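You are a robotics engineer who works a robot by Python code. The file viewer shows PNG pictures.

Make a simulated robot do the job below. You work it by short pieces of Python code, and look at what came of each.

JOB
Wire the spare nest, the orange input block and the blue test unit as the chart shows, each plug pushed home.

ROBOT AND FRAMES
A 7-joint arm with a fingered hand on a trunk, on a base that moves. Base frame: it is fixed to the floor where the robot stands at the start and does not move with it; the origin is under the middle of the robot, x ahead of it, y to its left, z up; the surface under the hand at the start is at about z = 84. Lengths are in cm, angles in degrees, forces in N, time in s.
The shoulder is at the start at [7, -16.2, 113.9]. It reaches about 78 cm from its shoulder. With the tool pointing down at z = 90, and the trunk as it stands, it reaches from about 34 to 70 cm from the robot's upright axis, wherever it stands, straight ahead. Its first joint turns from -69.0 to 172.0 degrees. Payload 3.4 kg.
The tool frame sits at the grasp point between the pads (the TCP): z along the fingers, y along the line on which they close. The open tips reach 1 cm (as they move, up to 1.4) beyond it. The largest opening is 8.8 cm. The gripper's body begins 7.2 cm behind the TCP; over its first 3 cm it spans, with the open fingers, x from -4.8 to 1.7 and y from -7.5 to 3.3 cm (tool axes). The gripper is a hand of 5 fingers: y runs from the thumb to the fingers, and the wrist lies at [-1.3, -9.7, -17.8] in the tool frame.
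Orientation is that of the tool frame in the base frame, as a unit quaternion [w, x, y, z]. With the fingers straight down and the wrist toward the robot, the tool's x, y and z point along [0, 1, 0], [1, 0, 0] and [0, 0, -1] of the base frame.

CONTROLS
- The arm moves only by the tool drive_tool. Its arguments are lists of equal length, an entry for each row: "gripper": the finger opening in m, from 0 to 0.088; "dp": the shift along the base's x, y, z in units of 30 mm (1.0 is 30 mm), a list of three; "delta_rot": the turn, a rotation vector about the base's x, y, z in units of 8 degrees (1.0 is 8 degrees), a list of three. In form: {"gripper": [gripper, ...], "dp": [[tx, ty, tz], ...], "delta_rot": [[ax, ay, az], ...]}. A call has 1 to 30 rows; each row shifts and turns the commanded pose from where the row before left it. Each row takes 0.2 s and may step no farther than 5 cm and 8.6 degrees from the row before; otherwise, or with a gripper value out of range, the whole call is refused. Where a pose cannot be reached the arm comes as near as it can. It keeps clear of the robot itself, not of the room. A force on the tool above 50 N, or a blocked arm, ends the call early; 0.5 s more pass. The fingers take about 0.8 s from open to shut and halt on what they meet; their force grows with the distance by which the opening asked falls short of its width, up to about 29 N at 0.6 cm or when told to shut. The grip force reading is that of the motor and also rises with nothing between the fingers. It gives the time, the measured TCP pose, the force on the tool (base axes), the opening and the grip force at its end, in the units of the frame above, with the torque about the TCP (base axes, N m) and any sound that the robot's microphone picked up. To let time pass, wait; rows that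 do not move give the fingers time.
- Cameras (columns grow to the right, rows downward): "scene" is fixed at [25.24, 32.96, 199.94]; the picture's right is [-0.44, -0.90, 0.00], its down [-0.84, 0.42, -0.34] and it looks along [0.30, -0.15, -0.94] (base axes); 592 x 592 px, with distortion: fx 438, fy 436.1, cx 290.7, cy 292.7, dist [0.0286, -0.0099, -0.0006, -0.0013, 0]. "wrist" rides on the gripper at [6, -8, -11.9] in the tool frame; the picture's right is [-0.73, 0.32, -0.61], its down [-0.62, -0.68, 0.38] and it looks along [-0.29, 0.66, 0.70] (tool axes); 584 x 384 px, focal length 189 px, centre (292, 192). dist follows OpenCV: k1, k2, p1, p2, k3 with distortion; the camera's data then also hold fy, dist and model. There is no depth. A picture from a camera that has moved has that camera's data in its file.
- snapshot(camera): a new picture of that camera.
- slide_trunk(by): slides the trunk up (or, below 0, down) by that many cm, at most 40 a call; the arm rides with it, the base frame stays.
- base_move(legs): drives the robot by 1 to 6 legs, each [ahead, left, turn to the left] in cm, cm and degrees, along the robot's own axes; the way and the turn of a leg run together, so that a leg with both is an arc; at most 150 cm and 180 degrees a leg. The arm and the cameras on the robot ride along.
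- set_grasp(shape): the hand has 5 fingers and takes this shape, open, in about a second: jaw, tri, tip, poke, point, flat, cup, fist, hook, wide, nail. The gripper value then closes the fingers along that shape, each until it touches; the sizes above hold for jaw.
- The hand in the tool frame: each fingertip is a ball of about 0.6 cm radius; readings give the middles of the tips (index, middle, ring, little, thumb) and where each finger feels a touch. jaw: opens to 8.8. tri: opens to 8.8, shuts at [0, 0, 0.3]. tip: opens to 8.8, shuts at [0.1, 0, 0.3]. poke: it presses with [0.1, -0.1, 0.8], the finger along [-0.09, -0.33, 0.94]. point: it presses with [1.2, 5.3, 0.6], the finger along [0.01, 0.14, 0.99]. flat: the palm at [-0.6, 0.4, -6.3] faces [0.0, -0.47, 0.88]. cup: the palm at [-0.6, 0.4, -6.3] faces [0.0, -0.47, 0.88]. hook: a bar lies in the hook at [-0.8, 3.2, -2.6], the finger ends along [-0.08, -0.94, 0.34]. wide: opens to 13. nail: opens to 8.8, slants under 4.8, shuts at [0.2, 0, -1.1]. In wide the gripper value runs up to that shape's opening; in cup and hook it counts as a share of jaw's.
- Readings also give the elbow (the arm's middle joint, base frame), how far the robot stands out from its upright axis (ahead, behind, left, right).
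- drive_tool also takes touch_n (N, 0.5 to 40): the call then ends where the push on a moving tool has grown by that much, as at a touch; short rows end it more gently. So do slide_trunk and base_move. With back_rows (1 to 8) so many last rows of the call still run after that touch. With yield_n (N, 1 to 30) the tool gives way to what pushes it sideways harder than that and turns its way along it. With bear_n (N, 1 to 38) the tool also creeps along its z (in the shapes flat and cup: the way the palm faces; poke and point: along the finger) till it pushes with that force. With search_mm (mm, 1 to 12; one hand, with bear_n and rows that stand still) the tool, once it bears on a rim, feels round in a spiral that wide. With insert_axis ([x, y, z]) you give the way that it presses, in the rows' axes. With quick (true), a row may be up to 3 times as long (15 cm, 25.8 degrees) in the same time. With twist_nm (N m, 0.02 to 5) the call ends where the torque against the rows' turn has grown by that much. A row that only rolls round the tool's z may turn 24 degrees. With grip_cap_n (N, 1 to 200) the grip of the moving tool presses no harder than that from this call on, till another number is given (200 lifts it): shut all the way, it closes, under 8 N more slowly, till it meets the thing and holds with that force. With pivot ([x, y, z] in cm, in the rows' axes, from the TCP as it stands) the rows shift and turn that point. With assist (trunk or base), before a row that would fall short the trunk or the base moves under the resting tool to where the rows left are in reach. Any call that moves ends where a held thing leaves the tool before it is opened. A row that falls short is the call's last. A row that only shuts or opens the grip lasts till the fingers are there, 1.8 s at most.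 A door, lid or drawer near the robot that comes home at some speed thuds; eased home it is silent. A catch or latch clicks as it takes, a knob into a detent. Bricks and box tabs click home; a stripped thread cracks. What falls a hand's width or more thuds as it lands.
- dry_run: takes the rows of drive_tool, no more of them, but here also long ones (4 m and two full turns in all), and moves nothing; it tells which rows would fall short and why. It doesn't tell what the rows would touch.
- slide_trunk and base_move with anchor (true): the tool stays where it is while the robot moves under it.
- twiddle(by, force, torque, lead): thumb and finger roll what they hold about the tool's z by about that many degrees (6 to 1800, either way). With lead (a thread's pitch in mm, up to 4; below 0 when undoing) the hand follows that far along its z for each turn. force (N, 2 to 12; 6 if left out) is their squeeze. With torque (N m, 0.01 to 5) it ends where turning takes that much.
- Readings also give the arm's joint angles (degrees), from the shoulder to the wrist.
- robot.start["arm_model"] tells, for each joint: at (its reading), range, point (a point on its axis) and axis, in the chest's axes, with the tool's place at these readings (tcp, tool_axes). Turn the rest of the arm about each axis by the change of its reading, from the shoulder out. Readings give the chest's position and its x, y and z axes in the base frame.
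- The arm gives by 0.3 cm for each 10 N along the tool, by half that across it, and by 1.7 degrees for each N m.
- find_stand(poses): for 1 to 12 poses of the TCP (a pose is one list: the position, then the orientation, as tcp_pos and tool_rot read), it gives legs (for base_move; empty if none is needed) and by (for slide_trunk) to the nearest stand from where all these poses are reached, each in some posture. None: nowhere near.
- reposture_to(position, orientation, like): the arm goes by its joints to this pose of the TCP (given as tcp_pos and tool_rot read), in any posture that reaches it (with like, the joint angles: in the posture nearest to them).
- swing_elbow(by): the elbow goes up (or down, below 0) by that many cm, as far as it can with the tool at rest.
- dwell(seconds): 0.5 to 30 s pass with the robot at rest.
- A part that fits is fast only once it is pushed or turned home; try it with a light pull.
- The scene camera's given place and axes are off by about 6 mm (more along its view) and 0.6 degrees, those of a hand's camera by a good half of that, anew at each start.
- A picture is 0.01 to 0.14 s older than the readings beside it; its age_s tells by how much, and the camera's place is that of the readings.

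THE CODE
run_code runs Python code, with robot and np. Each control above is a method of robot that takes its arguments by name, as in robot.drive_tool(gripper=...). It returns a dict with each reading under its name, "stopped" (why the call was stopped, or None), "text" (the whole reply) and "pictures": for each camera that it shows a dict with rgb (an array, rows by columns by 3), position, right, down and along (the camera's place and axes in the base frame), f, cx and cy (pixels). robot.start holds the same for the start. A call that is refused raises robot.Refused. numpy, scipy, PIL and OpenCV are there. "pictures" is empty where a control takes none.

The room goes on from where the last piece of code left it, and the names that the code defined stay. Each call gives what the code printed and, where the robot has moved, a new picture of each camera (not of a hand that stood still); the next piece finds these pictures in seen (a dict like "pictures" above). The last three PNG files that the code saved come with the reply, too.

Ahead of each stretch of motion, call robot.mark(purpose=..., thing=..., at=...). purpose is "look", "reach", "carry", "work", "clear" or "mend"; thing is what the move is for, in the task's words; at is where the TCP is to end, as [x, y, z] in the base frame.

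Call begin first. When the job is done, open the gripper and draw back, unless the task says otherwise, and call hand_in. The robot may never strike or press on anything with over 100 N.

Request:
begin()

```text
The code runs in /workdir/runs/start0.
t: 0.0
tcp_pos: [42.92, -15.75, 110.73]
tool_rot: [0.0, 0.708, 0.706, 0.0]
wrist_force: [0.2, 0.2, -0.4]
torque: [0.01, -0.02, 0.02]
opening: 8.76
finger_force: 0.1
shape: jaw
fingertips: [[0.56, 4.9, 0.15], [-0.91, 4.98, 0.31], [-2.34, 5.0, 0.04], [-3.62, 4.8, -1.54], [-0.04, -4.98, 0.17]]
joint angles: [130.3, 56.6, -103.2, 128.9, 84.8, -80.8, 72.5]
elbow: [22.25, -40.42, 125.9]
trunk travel left (down, up): [-62.5, 31.5]
robot x, y, heading: [-0.11, 0.33, -0.4]
stands out: [49.3, 26.1, 26.1, 47.2]
chest position: [-0.02, -0.23, 113.94]
chest axes: [[1.0, 0.0, -0.0004], [0.0, 1.0, 0.0018], [0.0004, -0.0018, 1.0]]
at 0 s; pictures: scene, wrist
```

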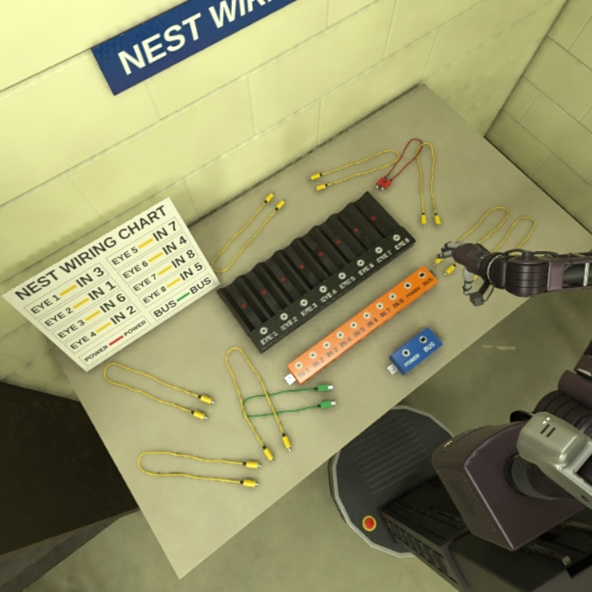

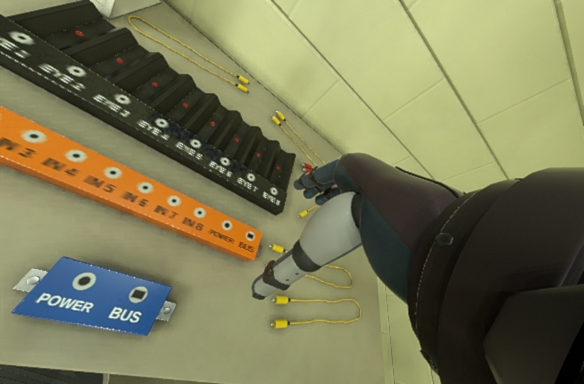

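```python
from PIL import Image
import cv2, json
S=robot.start
print({k:v for k,v in S.items() if k not in('pictures',)})
for k,p in S['pictures'].items():
    print(k,{a:b for a,b in p.items() if a!='rgb'},p['rgb'].shape)
def crop(img,x0,y0,x1,y1,s,name):
    im=Image.fromarray(np.asarray(img).astype(np.uint8)).crop((x0,y0,x1,y1)).resize(((x1-x0)*s,(y1-y0)*s),Image.BICUBIC); im.save(name)
sc=S['pictures']['scene']['rgb']
crop(sc,0,180,240,390,5,'a.png')
crop(sc,200,120,560,400,4,'b.png')
crop(sc,80,320,360,520,5,'c.png')
```

```text
{'stopped': None, 'text': 't: 0.0\ntcp_pos: [42.92, -15.75, 110.73]\ntool_rot: [0.0, 0.708, 0.706, 0.0]\nwrist_force: [0.2, 0.2, -0.4]\ntorque: [0.01, -0.02, 0.02]\nopening: 8.76\nfinger_force: 0.1\nshape: jaw\nfingertips: [[0.56, 4.9, 0.15], [-0.91, 4.98, 0.31], [-2.34, 5.0, 0.04], [-3.62, 4.8, -1.54], [-0.04, -4.98, 0.17]]\njoint angles: [130.3, 56.6, -103.2, 128.9, 84.8, -80.8, 72.5]\nelbow: [22.25, -40.42, 125.9]\ntrunk travel left (down, up): [-62.5, 31.5]\nrobot x, y, heading: [-0.11, 0.33, -0.4]\nstands out: [49.3, 26.1, 26.1, 47.2]\nchest position: [-0.02, -0.23, 113.94]\nchest axes: [[1.0, 0.0, -0.0004], [0.0, 1.0, 0.0018], [0.0004, -0.0018, 1.0]]', 't': 0.0, 'tcp_pos': [42.92, -15.75, 110.73], 'tool_rot': [0.0, 0.708, 0.706, 0.0], 'wrist_force': [0.2, 0.2, -0.4], 'torque': [0.01, -0.02, 0.02], 'opening': 8.76, 'finger_force': 0.1, 'shape': 'jaw', 'fingertips': [[0.56, 4.9, 0.15], [-0.91, 4.98, 0.31], [-2.34, 5.0, 0.04], [-3.62, 4.8, -1.54], [-0.04, -4.98, 0.17]], 'joint angles': [130.3, 56.6, -103.2, 128.9, 84.8, -80.8, 72.5], 'elbow': [22.25, -40.42, 125.9], 'trunk travel left (down, up)': [-62.5, 31.5], 'robot x, y, heading': [-0.11, 0.33, -0.4], 'stands out': [49.3, 26.1, 26.1, 47.2], 'chest position': [-0.02, -0.23, 113.94], 'chest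 axes': [[1.0, 0.0, -0.0004], [0.0, 1.0, 0.0018], [0.0004, -0.0018, 1.0]], 'arm_model': {'at': [130.33, 56.61, -103.22, 128.91, 84.82, -80.82, 72.51], 'range': [[-66.0, 170.0], [-23.0, 147.0], [-147.0, 147.0], [2.0, 144.0], [-164.0, 164.0], [-81.0, 81.0], [-172.0, 172.0]], 'point': [[6.95, -9.31, 0.02], [6.95, -15.96, 0.03], [10.84, -23.7, 3.35], [22.09, -40.21, 12.09], [27.19, -33.24, 13.92], [33.11, -16.53, 14.78], [36.43, -16.54, 10.39]], 'axis': [[0.0, -1.0, 0.0018], [0.6475, -0.0014, -0.762], [0.4193, -0.8343, 0.3578], [-0.4849, 0.1274, 0.8653], [0.3339, 0.9414, 0.0485], [0.7612, -0.2996, 0.5751], [0.602, -0.003, -0.7985]], 'slides': [False, False, False, False, False, False, False], 'tcp': [42.81, -15.33, -3.01], 'tool_axes': [[0.001, 1.0, -0.0029], [1.0, -0.001, 0.0003], [0.0003, -0.0029, -1.0]]}}
scene {'position': array([ 25.24,  32.96, 199.94]), 'right': array([-0.4437, -0.8962,  0.    ]), 'down': array([-0.8436,  0.4176, -0.3377]), 'along': array([ 0.3026, -0.1498, -0.9413]), 'f': 438.0, 'cx': 290.7, 'cy': 292.7, 'fy': 436.1, 'dist': array([ 0.0286, -0.0099, -0.0006, -0.0013,  0.    ]), 'model': 'radial', 'age_s': 0.029} (592, 592, 3)
wrist {'position': array([ 34.82,  -9.92, 122.67]), 'right': array([ 0.3217, -0.7266,  0.6071]), 'down': array([-0.6831, -0.6222, -0.3825]), 'along': array([ 0.6557, -0.2916, -0.6964]), 'f': 188.7, 'cx': 292.0, 'cy': 192.0, 'age_s': 0.034} (384, 584, 3)
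at 0 s; pictures: a.png, b.png, c.png
```

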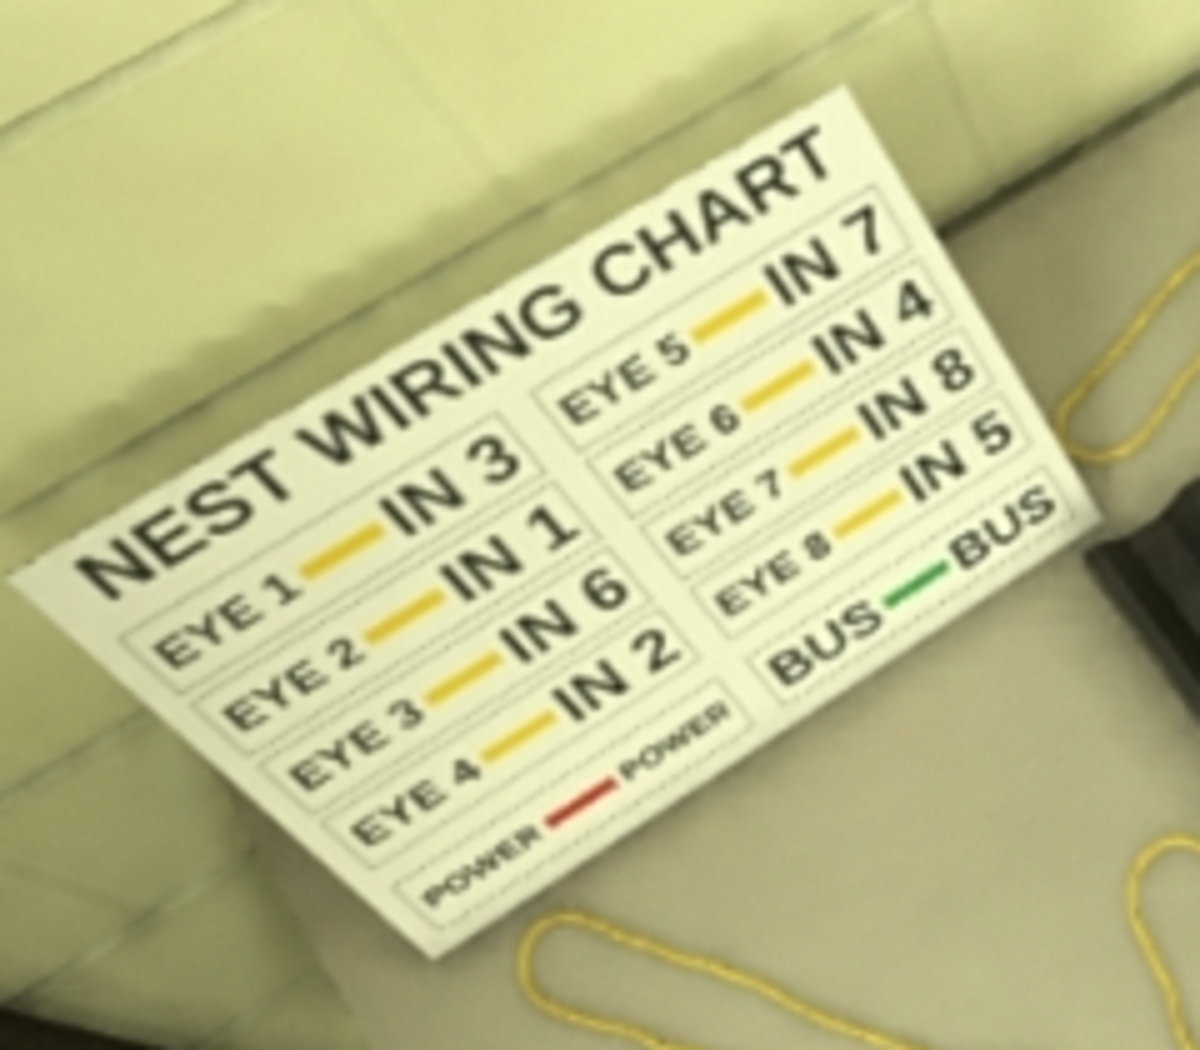

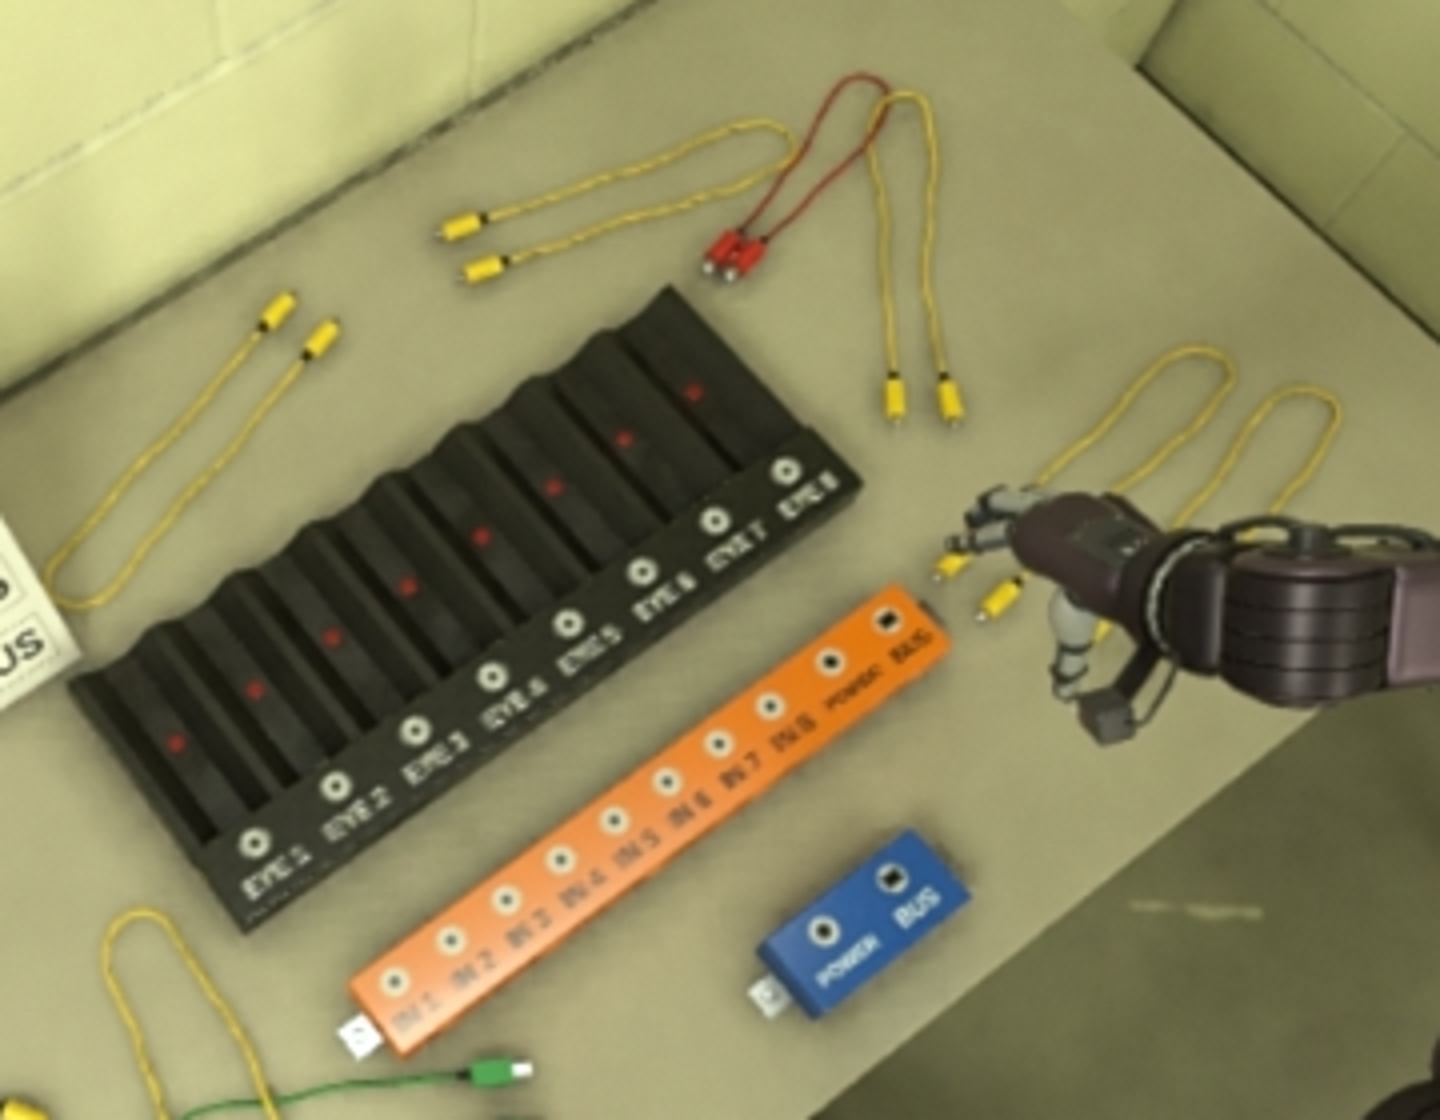

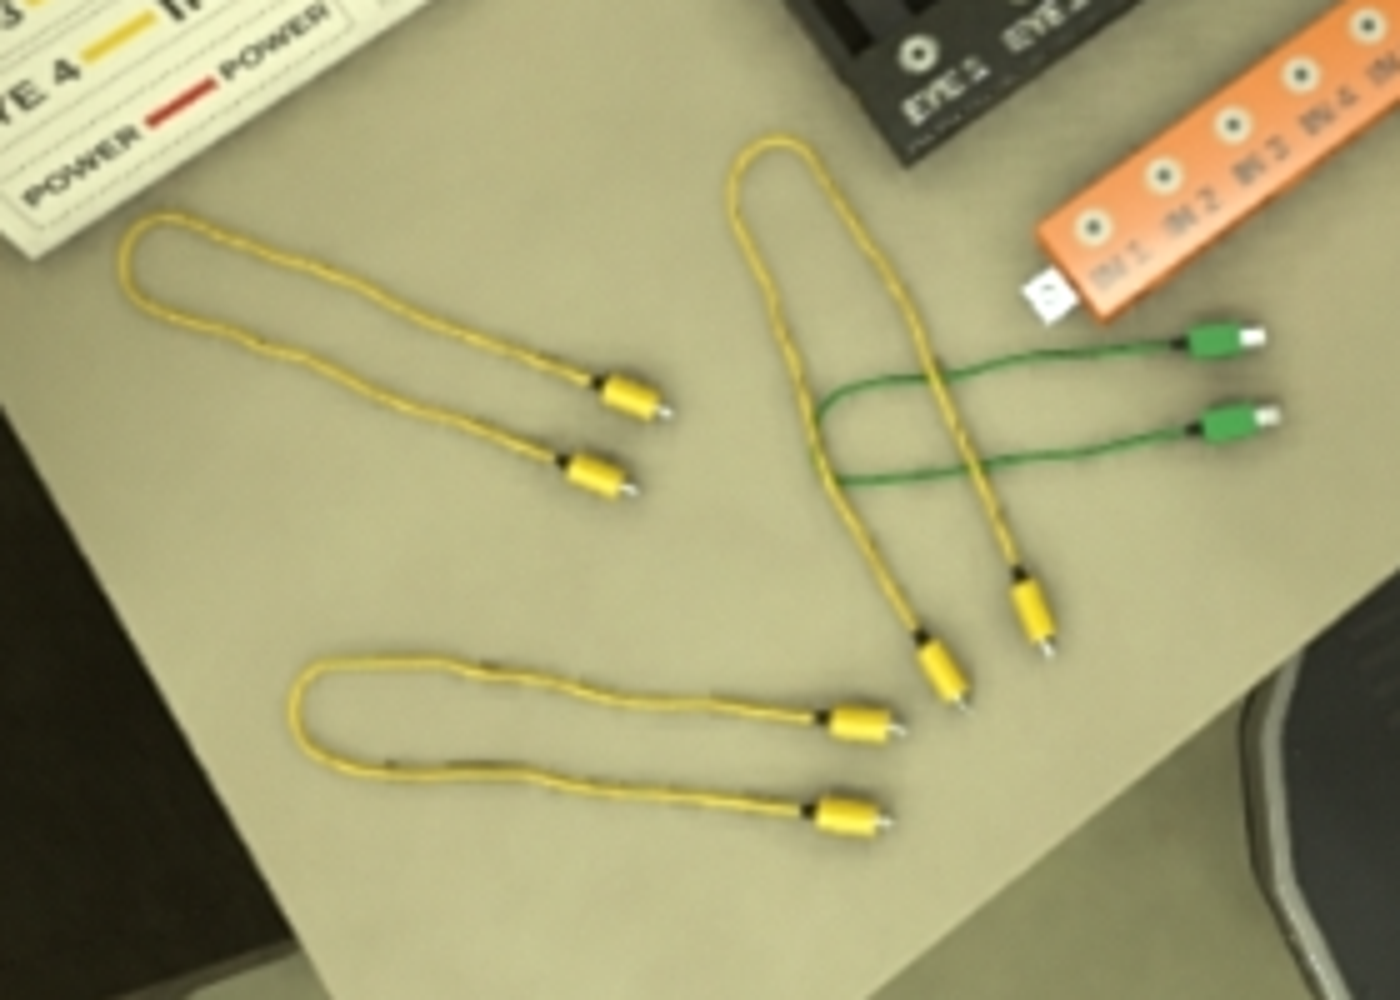

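```python
import time
from scipy.spatial.transform import Rotation as Rot
def snap(cam,n=1):
    ims=[]
    for i in range(n):
        p=robot.snapshot(camera=cam)['pictures'][cam]; ims.append(np.asarray(p['rgb']).astype(float))
    p=dict(p); p['rgb']=np.mean(ims,0); p['sd']=np.std(ims,0).mean(); return p
def proj(p,X):
    X=np.asarray(X,float); d=X-np.asarray(p['position'])
    z=d@np.asarray(p['along']); x=d@np.asarray(p['right'])/z; y=d@np.asarray(p['down'])/z
    if 'dist' in p and p['dist'] is not None:
        k1,k2,p1,p2,k3=p['dist']; r2=x*x+y*y; q=1+k1*r2+k2*r2*r2+k3*r2**3
        x,y=x*q+2*p1*x*y+p2*(r2+2*x*x), y*q+p1*(r2+2*y*y)+2*p2*x*y
    return np.stack([p['f']*x+p['cx'],p.get('fy',p['f'])*y+p['cy']],-1)
def ray(p,u,v):
    x=(u-p['cx'])/p['f']; y=(v-p['cy'])/p.get('fy',p['f'])
    if 'dist' in p and p['dist'] is not None:
        x,y=cv2.undistortPoints(np.array([[[x,y]]],float),np.eye(3),np.array(p['dist'],float))[0,0]
    d=x*np.asarray(p['right'])+y*np.asarray(p['down'])+np.asarray(p['along']); return d/np.linalg.norm(d)
def onz(p,u,v,z):
    d=ray(p,u,v); o=np.asarray(p['position']); return o+d*(z-o[2])/d[2]
def ortho(p,x0,x1,y0,y1,z,s,name=None,grid=5):
    # up = +x, left = +y
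    xs=np.arange(x1,x0,-1/s); ys=np.arange(y1,y0,-1/s)
    XX,YY=np.meshgrid(xs,ys,indexing='ij'); P=np.stack([XX,YY,np.full_like(XX,z)],-1)
    uv=proj(p,P).astype(np.float32)
    im=cv2.remap(np.asarray(p['rgb']).astype(np.float32),uv[...,0],uv[...,1],cv2.INTER_CUBIC)
    im[((P-np.asarray(p['position']))@np.asarray(p['along']))<0]=0
    im=np.clip(im,0,255).astype(np.uint8).copy()
    if grid:
        for x in np.arange(np.ceil(x0/grid)*grid,x1,grid):
            r=int(round((x1-x)*s)); cv2.putText(im,'%g'%x,(2,r+4),0,0.45,(0,0,255),1)
            for y in np.arange(np.ceil(y0/grid)*grid,y1,grid):
                c=int(round((y1-y)*s)); cv2.drawMarker(im,(c,r),(0,0,255),cv2.MARKER_CROSS,5,1)
        for y in np.arange(np.ceil(y0/grid)*grid,y1,grid):
            c=int(round((y1-y)*s)); cv2.putText(im,'%g'%y,(c-10,12),0,0.45,(0,0,255),1)
    if name: Image.fromarray(im).save(name)
    return im
sc0=snap('scene',8); wr0=snap('wrist',8)
print(sc0['sd'],wr0['sd'])
ortho(sc0,20,105,-55,85,84,11,'a.png')
crop(wr0['rgb'],0,0,400,384,4,'b.png')
```

```text
0.71425204294748 5.471627099515458
at 0 s; pictures: a.png, b.png
```

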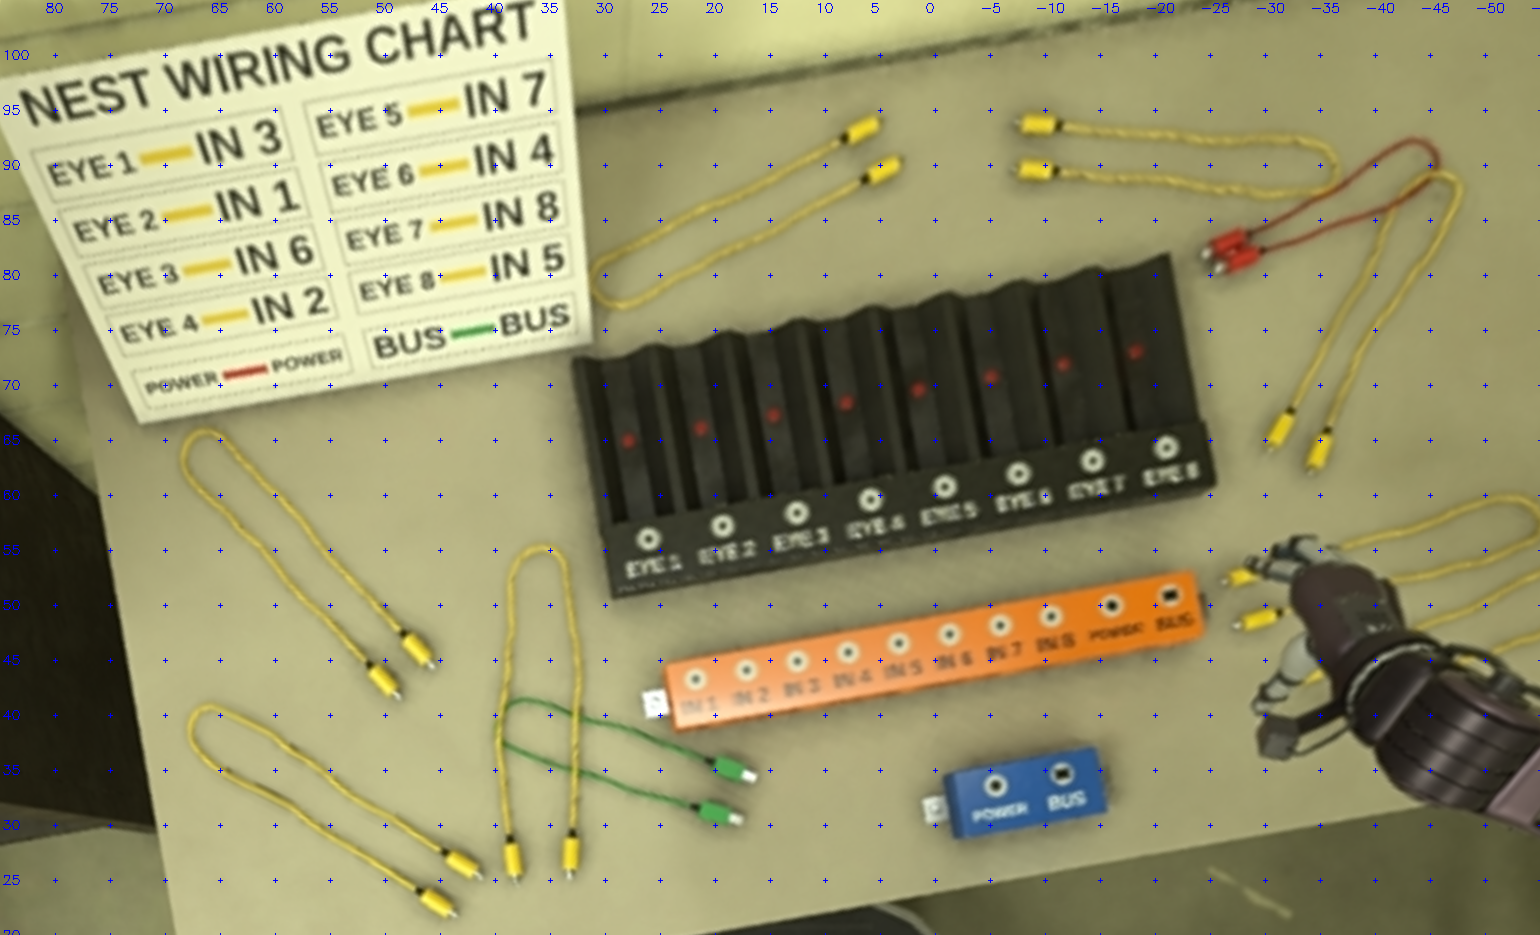

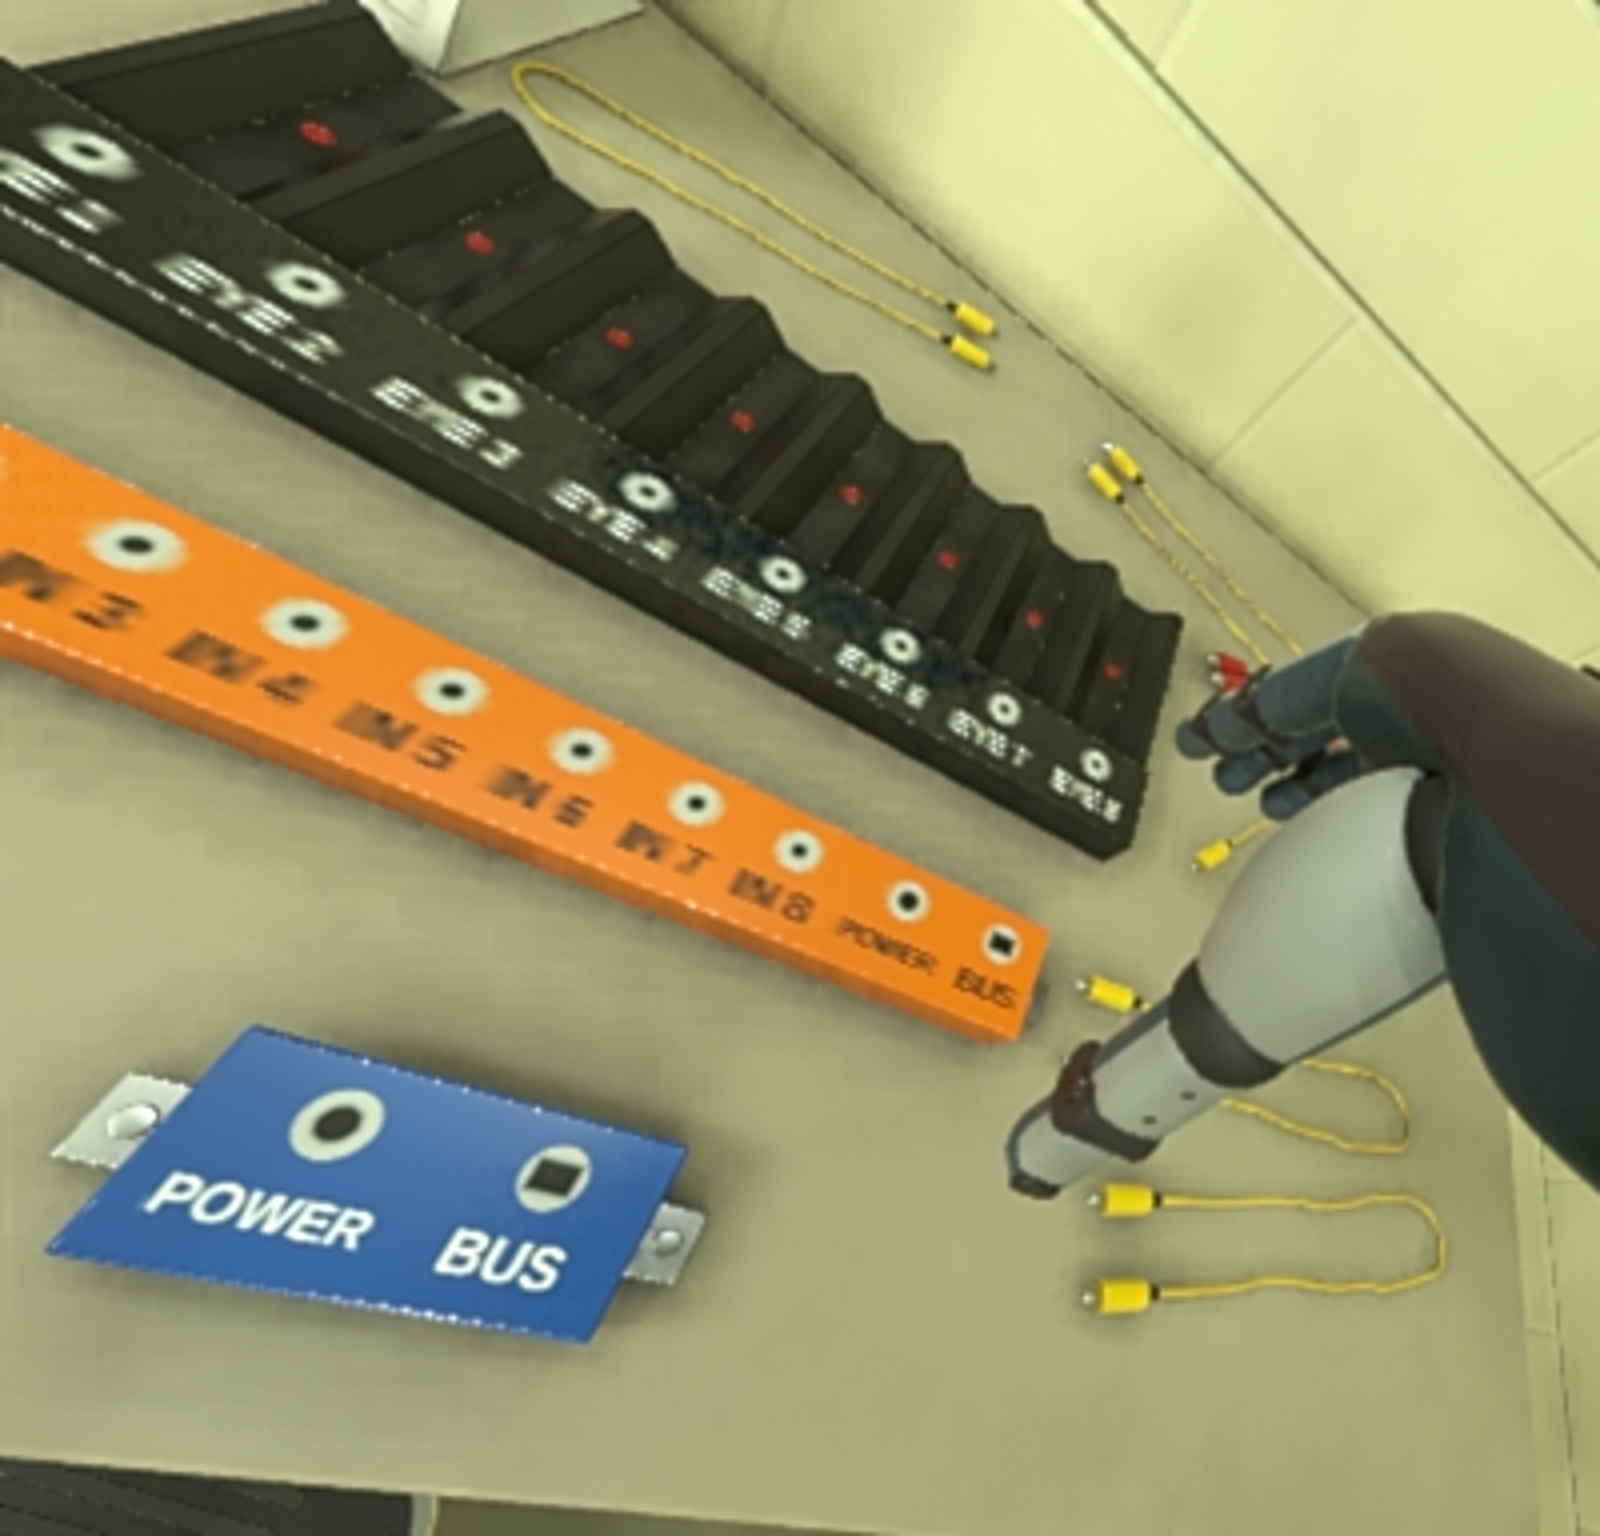

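```python
from scipy.optimize import least_squares
def ringc(p,u,v,r):
    # centre of the dark hole within the light ring
    im=np.asarray(p['rgb']).astype(np.float32); s=8
    R=int(np.ceil(r*2.0))+1
    pat=cv2.getRectSubPix(im,(2*R+1,2*R+1),(float(u),float(v)))
    pat=cv2.resize(pat,None,fx=s,fy=s,interpolation=cv2.INTER_CUBIC)
    g=pat.min(2)
    c=(g.shape[0]-1)/2
    yy,xx=np.mgrid[:g.shape[0],:g.shape[1]]
    rr=np.hypot(xx-c,yy-c)/s
    hi=np.percentile(g[rr<r*1.2],90); lo=np.median(g[(rr>r*1.45)&(rr<r*1.9)])
    m=((g>(hi+lo)/2)&(rr<r*1.7)).astype(np.uint8)
    cs,_=cv2.findContours(m,cv2.RETR_EXTERNAL,cv2.CHAIN_APPROX_NONE)
    cc=max(cs,key=cv2.contourArea); (ex,ey),(a,b),_=cv2.fitEllipse(cv2.convexHull(cc))
    return np.array([u+(ex-c)/s,v+(ey-c)/s]),a/s,b/s
names=['E%d'%i for i in range(1,9)]+['I%d'%i for i in range(1,9)]+['OP','OB','BP','BB']
scp=[(254,843),(335,786),(415,730),(492,676),(568,623),(642,571),(714,520),(786,470),(394,981),(451,940),(506,900),(561,860),(614,820),(667,781),(719,743),(770,706),(830,662),(888,620),(823,930),(892,878)]
scp={n:np.array([200+(u+.5)/4-.5,120+(v+.5)/4-.5]) for n,(u,v) in zip(names,scp)}
wrp={'E1':(87,152),'E2':(304,285),'E3':(491,397),'E4':(647,492),'E5':(783,574),'E6':(901,645),'E7':(1004,708),'E8':(1096,764),'I3':(136,545),'I4':(304,623),'I5':(451,690),'I6':(581,750),'I7':(696,803),'I8':(799,851),'OP':(908,901),'OB':(1001,944),'BP':(337,1125),'BB':(554,1178)}
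wrp={n:(np.array(v)+.5)/4-.5 for n,v in wrp.items()}
def tri(obs):
    A=np.zeros((3,3));b=np.zeros(3)
    for p,uv in obs:
        d=ray(p,*uv); M=np.eye(3)-np.outer(d,d); A+=M; b+=M@np.asarray(p['position'])
    X=np.linalg.solve(A,b); return X,[np.round(proj(p,X)-uv,1) for p,uv in obs]
np.set_printoptions(precision=2,suppress=True,linewidth=160)
for n in names:
    c,a,b=ringc(sc0,*scp[n],3.8); scp[n]=c
    if n in wrp: print(n,c,round(a,1),round(b,1),*tri([(sc0,c),(wr0,wrp[n])]))
    else: print(n,c)
ortho(sc0,18,46,10,55,84.7,34,'a.png',grid=2)
ortho(wr0,25,62,-65,-20,84.7,30,'b.png',grid=2)
ortho(sc0,25,100,-70,-20,84.7,18,'c.png',grid=5)
```

```text
E1 [263.25 330.32] 7.1 7.6 [55.78 26.08 86.84] [array([-0.3, -1.9]), array([-4.8,  0.4])]
E2 [283.53 316.15] 6.9 7.4 [56.9  19.49 86.88] [array([-0.2, -1.9]), array([-4. ,  0.6])]
E3 [303.41 302.24] 7.0 7.4 [58.07 12.86 86.97] [array([-0., -2.]), array([-3.7,  0.7])]
E4 [322.64 288.69] 6.8 7.3 [59.18  6.31 87.08] [array([ 0.1, -2. ]), array([-3.2,  0.6])]
E5 [341.66 275.4 ] 6.7 7.2 [60.23 -0.26 87.34] [array([ 0.4, -2. ]), array([-3. ,  0.5])]
E6 [360.14 262.47] 6.6 7.1 [61.21 -6.71 87.71] [array([ 0.7, -1.9]), array([-2.7,  0.3])]
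E7 [378.33 249.69] 6.4 7.1 [ 62.11 -13.06  88.16] [array([ 0.8, -1.5]), array([-2.2,  0. ])]
E8 [396.09 237.31] 6.4 7.1 [ 62.95 -19.28  88.66] [array([ 1. , -1.2]), array([-1.8, -0.3])]
I1 [298.35 365.22]
I2 [312.41 354.89]
I3 [326.21 344.67] 7.4 7.6 [45.   12.88 86.41] [array([-0.6, -1.9]), array([-5.2,  1.9])]
I4 [339.8  334.63] 7.3 7.6 [45.8   8.34 86.42] [array([-0.5, -1.9]), array([-4.5,  1.9])]
I5 [353.21 324.83] 7.2 7.6 [46.59  3.8  86.51] [array([-0.5, -2. ]), array([-4.1,  1.9])]
I6 [366.36 315.1 ] 7.0 7.6 [47.39 -0.73 86.57] [array([-0.3, -2.1]), array([-3.7,  1.8])]
I7 [379.29 305.54] 6.9 7.5 [48.17 -5.24 86.71] [array([-0.2, -2.1]), array([-3.4,  1.7])]
I8 [392.11 296.1 ] 6.8 7.5 [48.89 -9.73 86.95] [array([ 0.1, -2.1]), array([-3.2,  1.4])]
OP [407.17 285.08] 7.3 7.9 [ 49.62 -14.89  87.67] [array([ 0.5, -2. ]), array([-3.,  1.])]
OB [421.4  274.59] 7.3 8.2 [ 50.16 -19.57  88.74] [array([ 0.9, -1.6]), array([-2.6,  0.3])]
BP [405.44 352.35] 7.4 8.3 [33.9  -4.82 85.73] [array([-1.1, -1.3]), array([-2.9,  3.6])]
BB [422.55 339.2 ] 7.2 8.4 [ 35.01 -10.96  85.2 ] [array([-1.1, -1.3]), array([-2.2,  3.5])]
at 0 s; pictures: a.png, b.png, c.png
```

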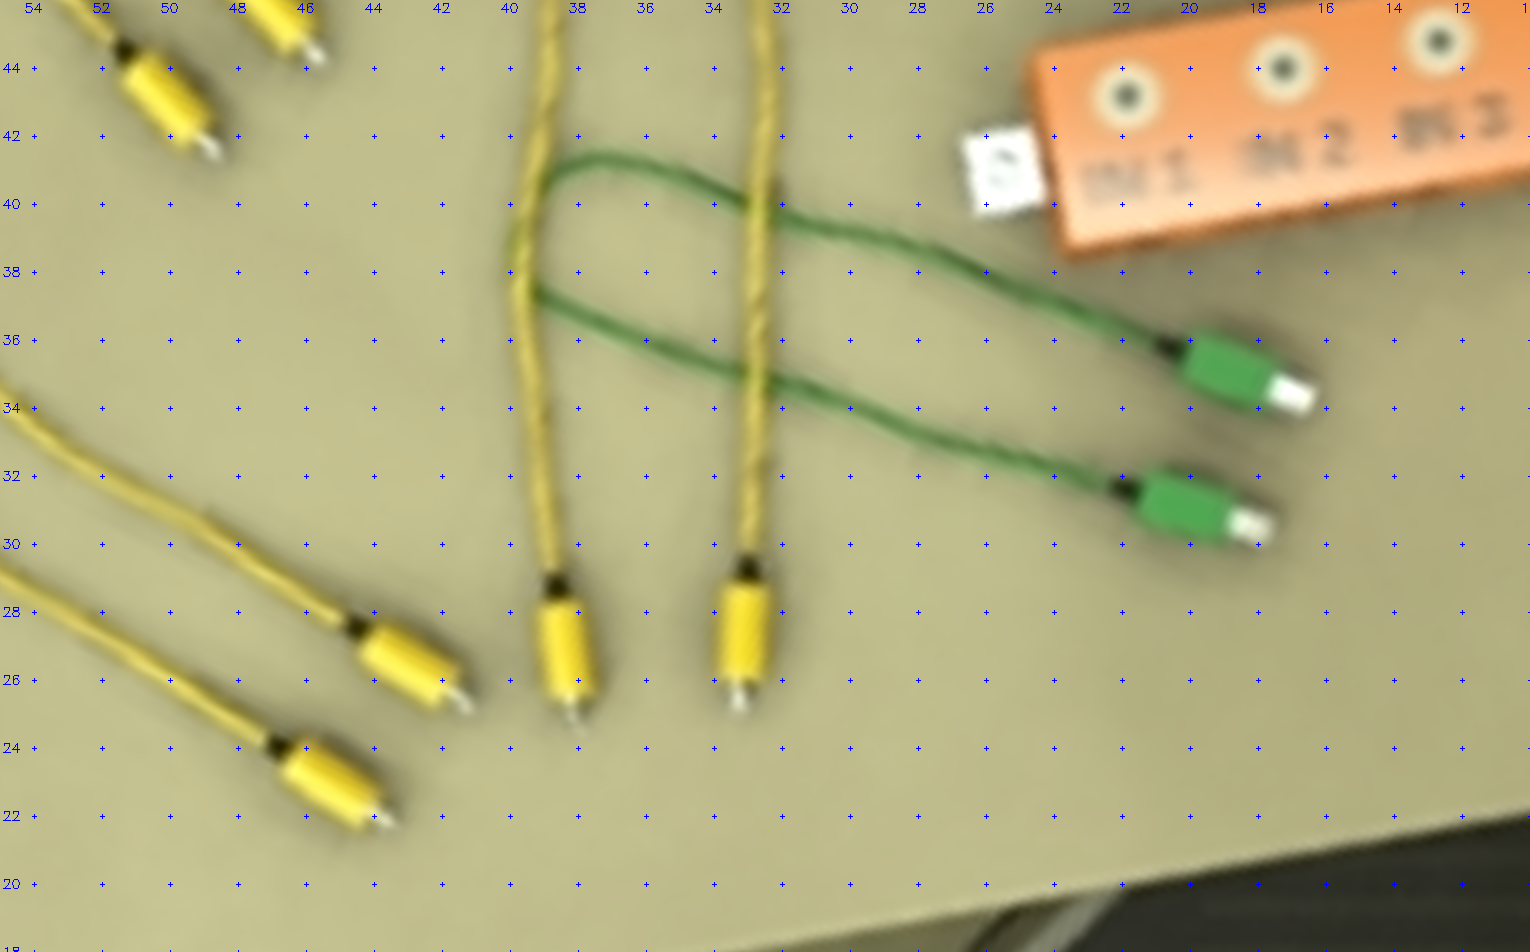

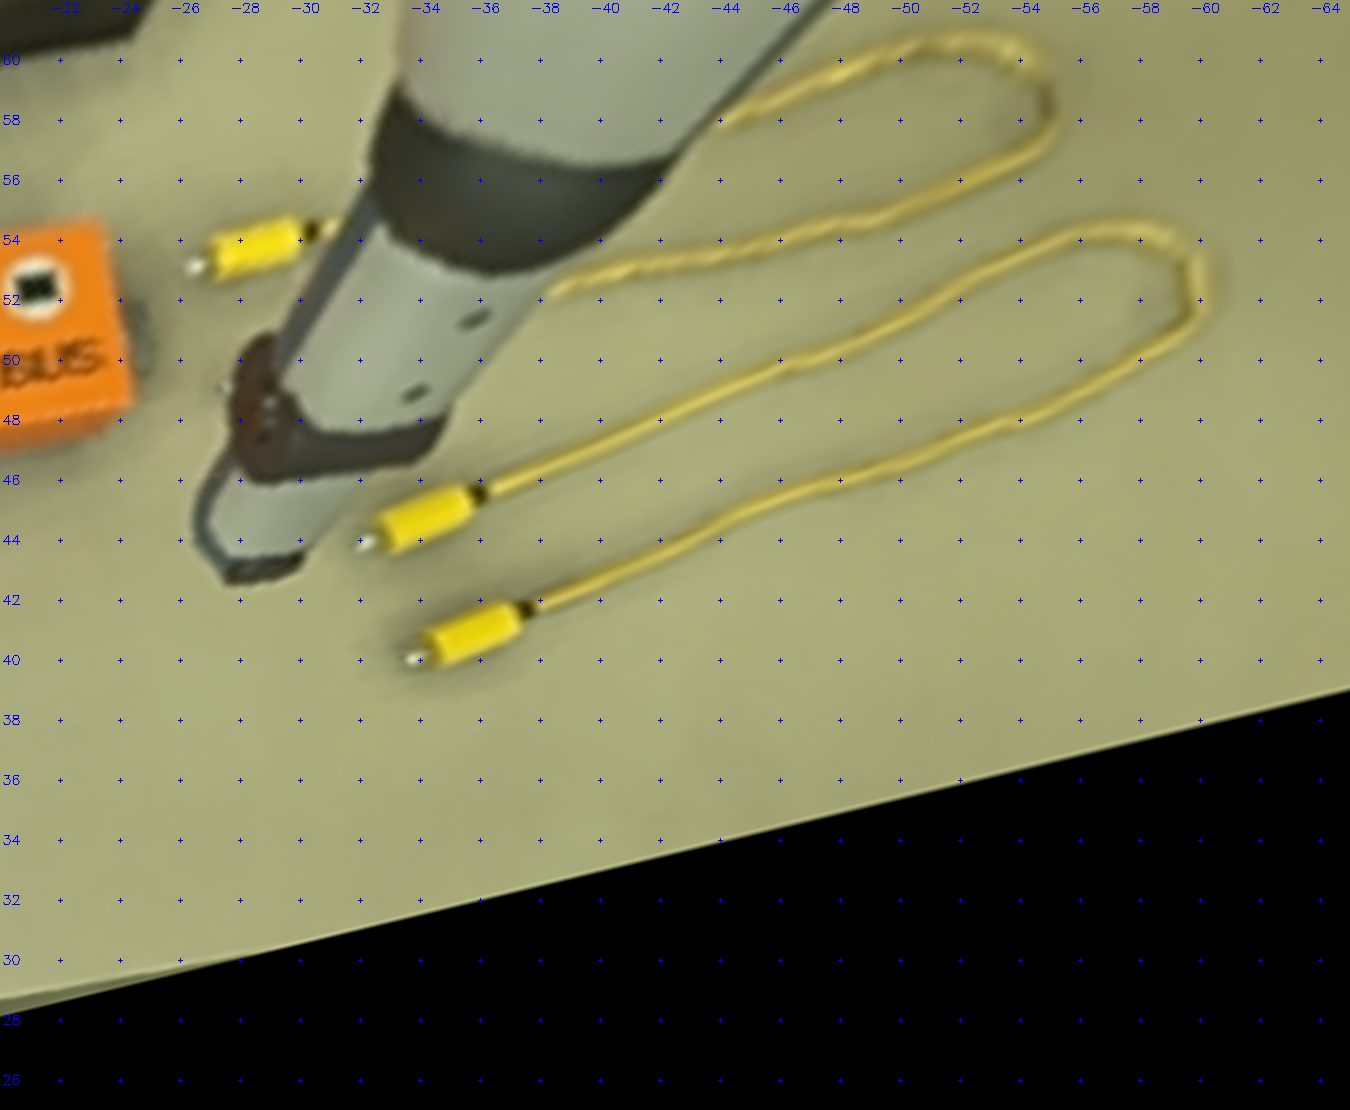

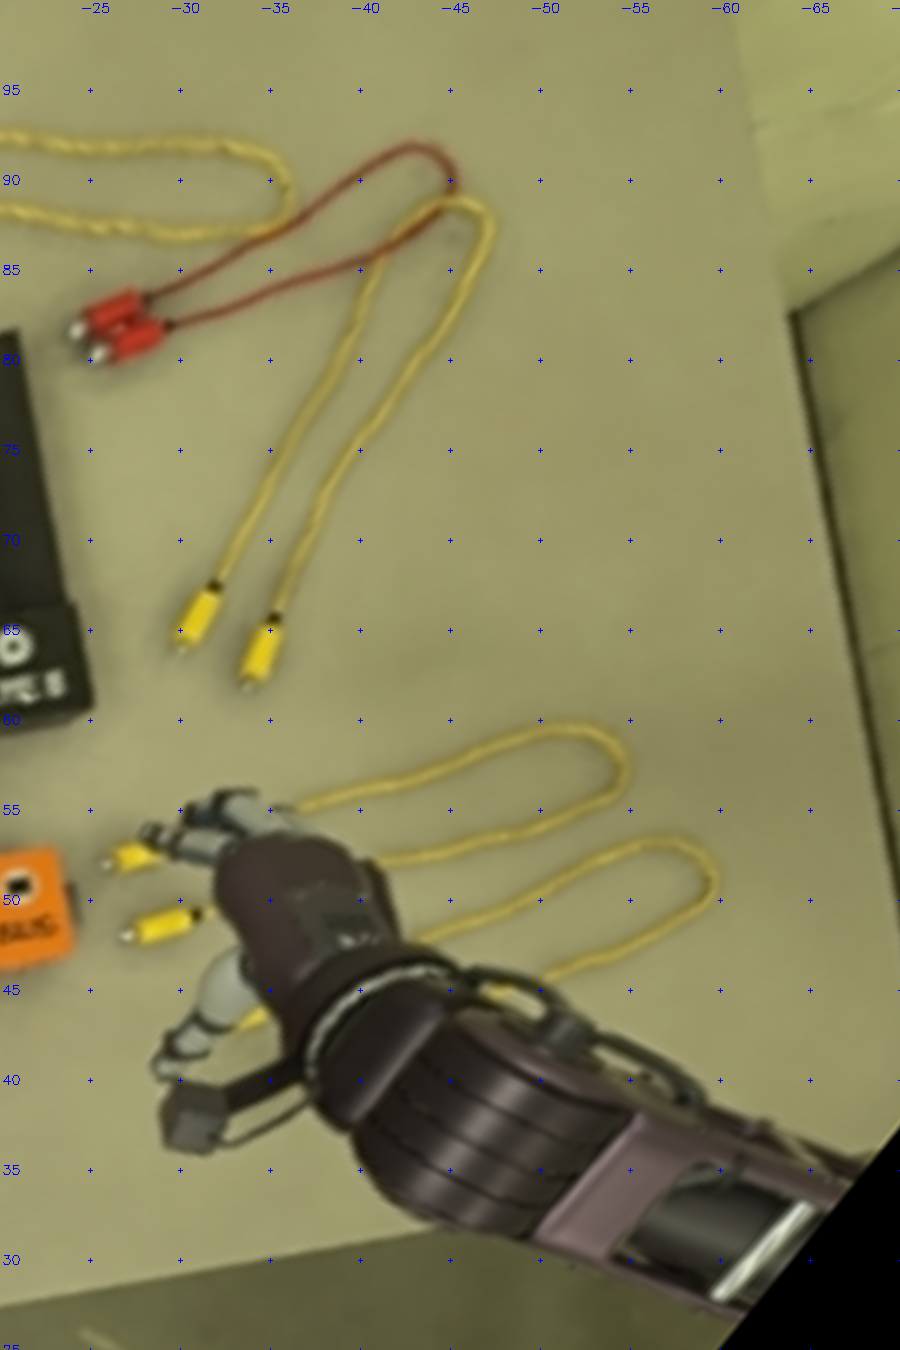

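```python
robot.mark(purpose='reach',thing='yellow lead plug',at=[48.6,-29.2,85])
r=robot.set_grasp(shape='tip'); print(r['text'])
sc1=snap('scene',4); wr1=snap('wrist',8)
crop(sc1['rgb'],400,200,560,330,8,'a.png')
crop(wr1['rgb'],180,80,584,384,3,'b.png')
crop(sc1['rgb'],300,300,592,592,4,'c.png')
```

```text
t: 0.9
tcp_pos: [42.92, -15.73, 110.7]
tool_rot: [-0.002, 0.708, 0.706, 0.0]
wrist_force: [0.4, 0.2, 0.6]
torque: [0.01, 0.03, -0.03]
opening: 8.79
finger_force: 0.0
shape: tip
fingertips: [[0.09, 4.81, 0.25], [-0.65, -0.36, -3.53], [-2.1, -0.7, -4.19], [-3.19, -0.69, -4.75], [-0.04, -4.98, 0.17]]
joint angles: [130.3, 56.6, -103.2, 128.9, 84.8, -80.8, 72.6]
elbow: [22.13, -40.55, 126.05]
trunk travel left (down, up): [-62.5, 31.5]
robot x, y, heading: [-0.11, 0.33, -0.4]
stands out: [48.6, 26.1, 26.1, 47.2]
chest position: [-0.02, -0.23, 113.94]
chest axes: [[1.0, 0.0, -0.0004], [0.0, 1.0, 0.0018], [0.0004, -0.0018, 1.0]]
at 1 s; pictures: scene, wrist, a.png, b.png, c.png
```

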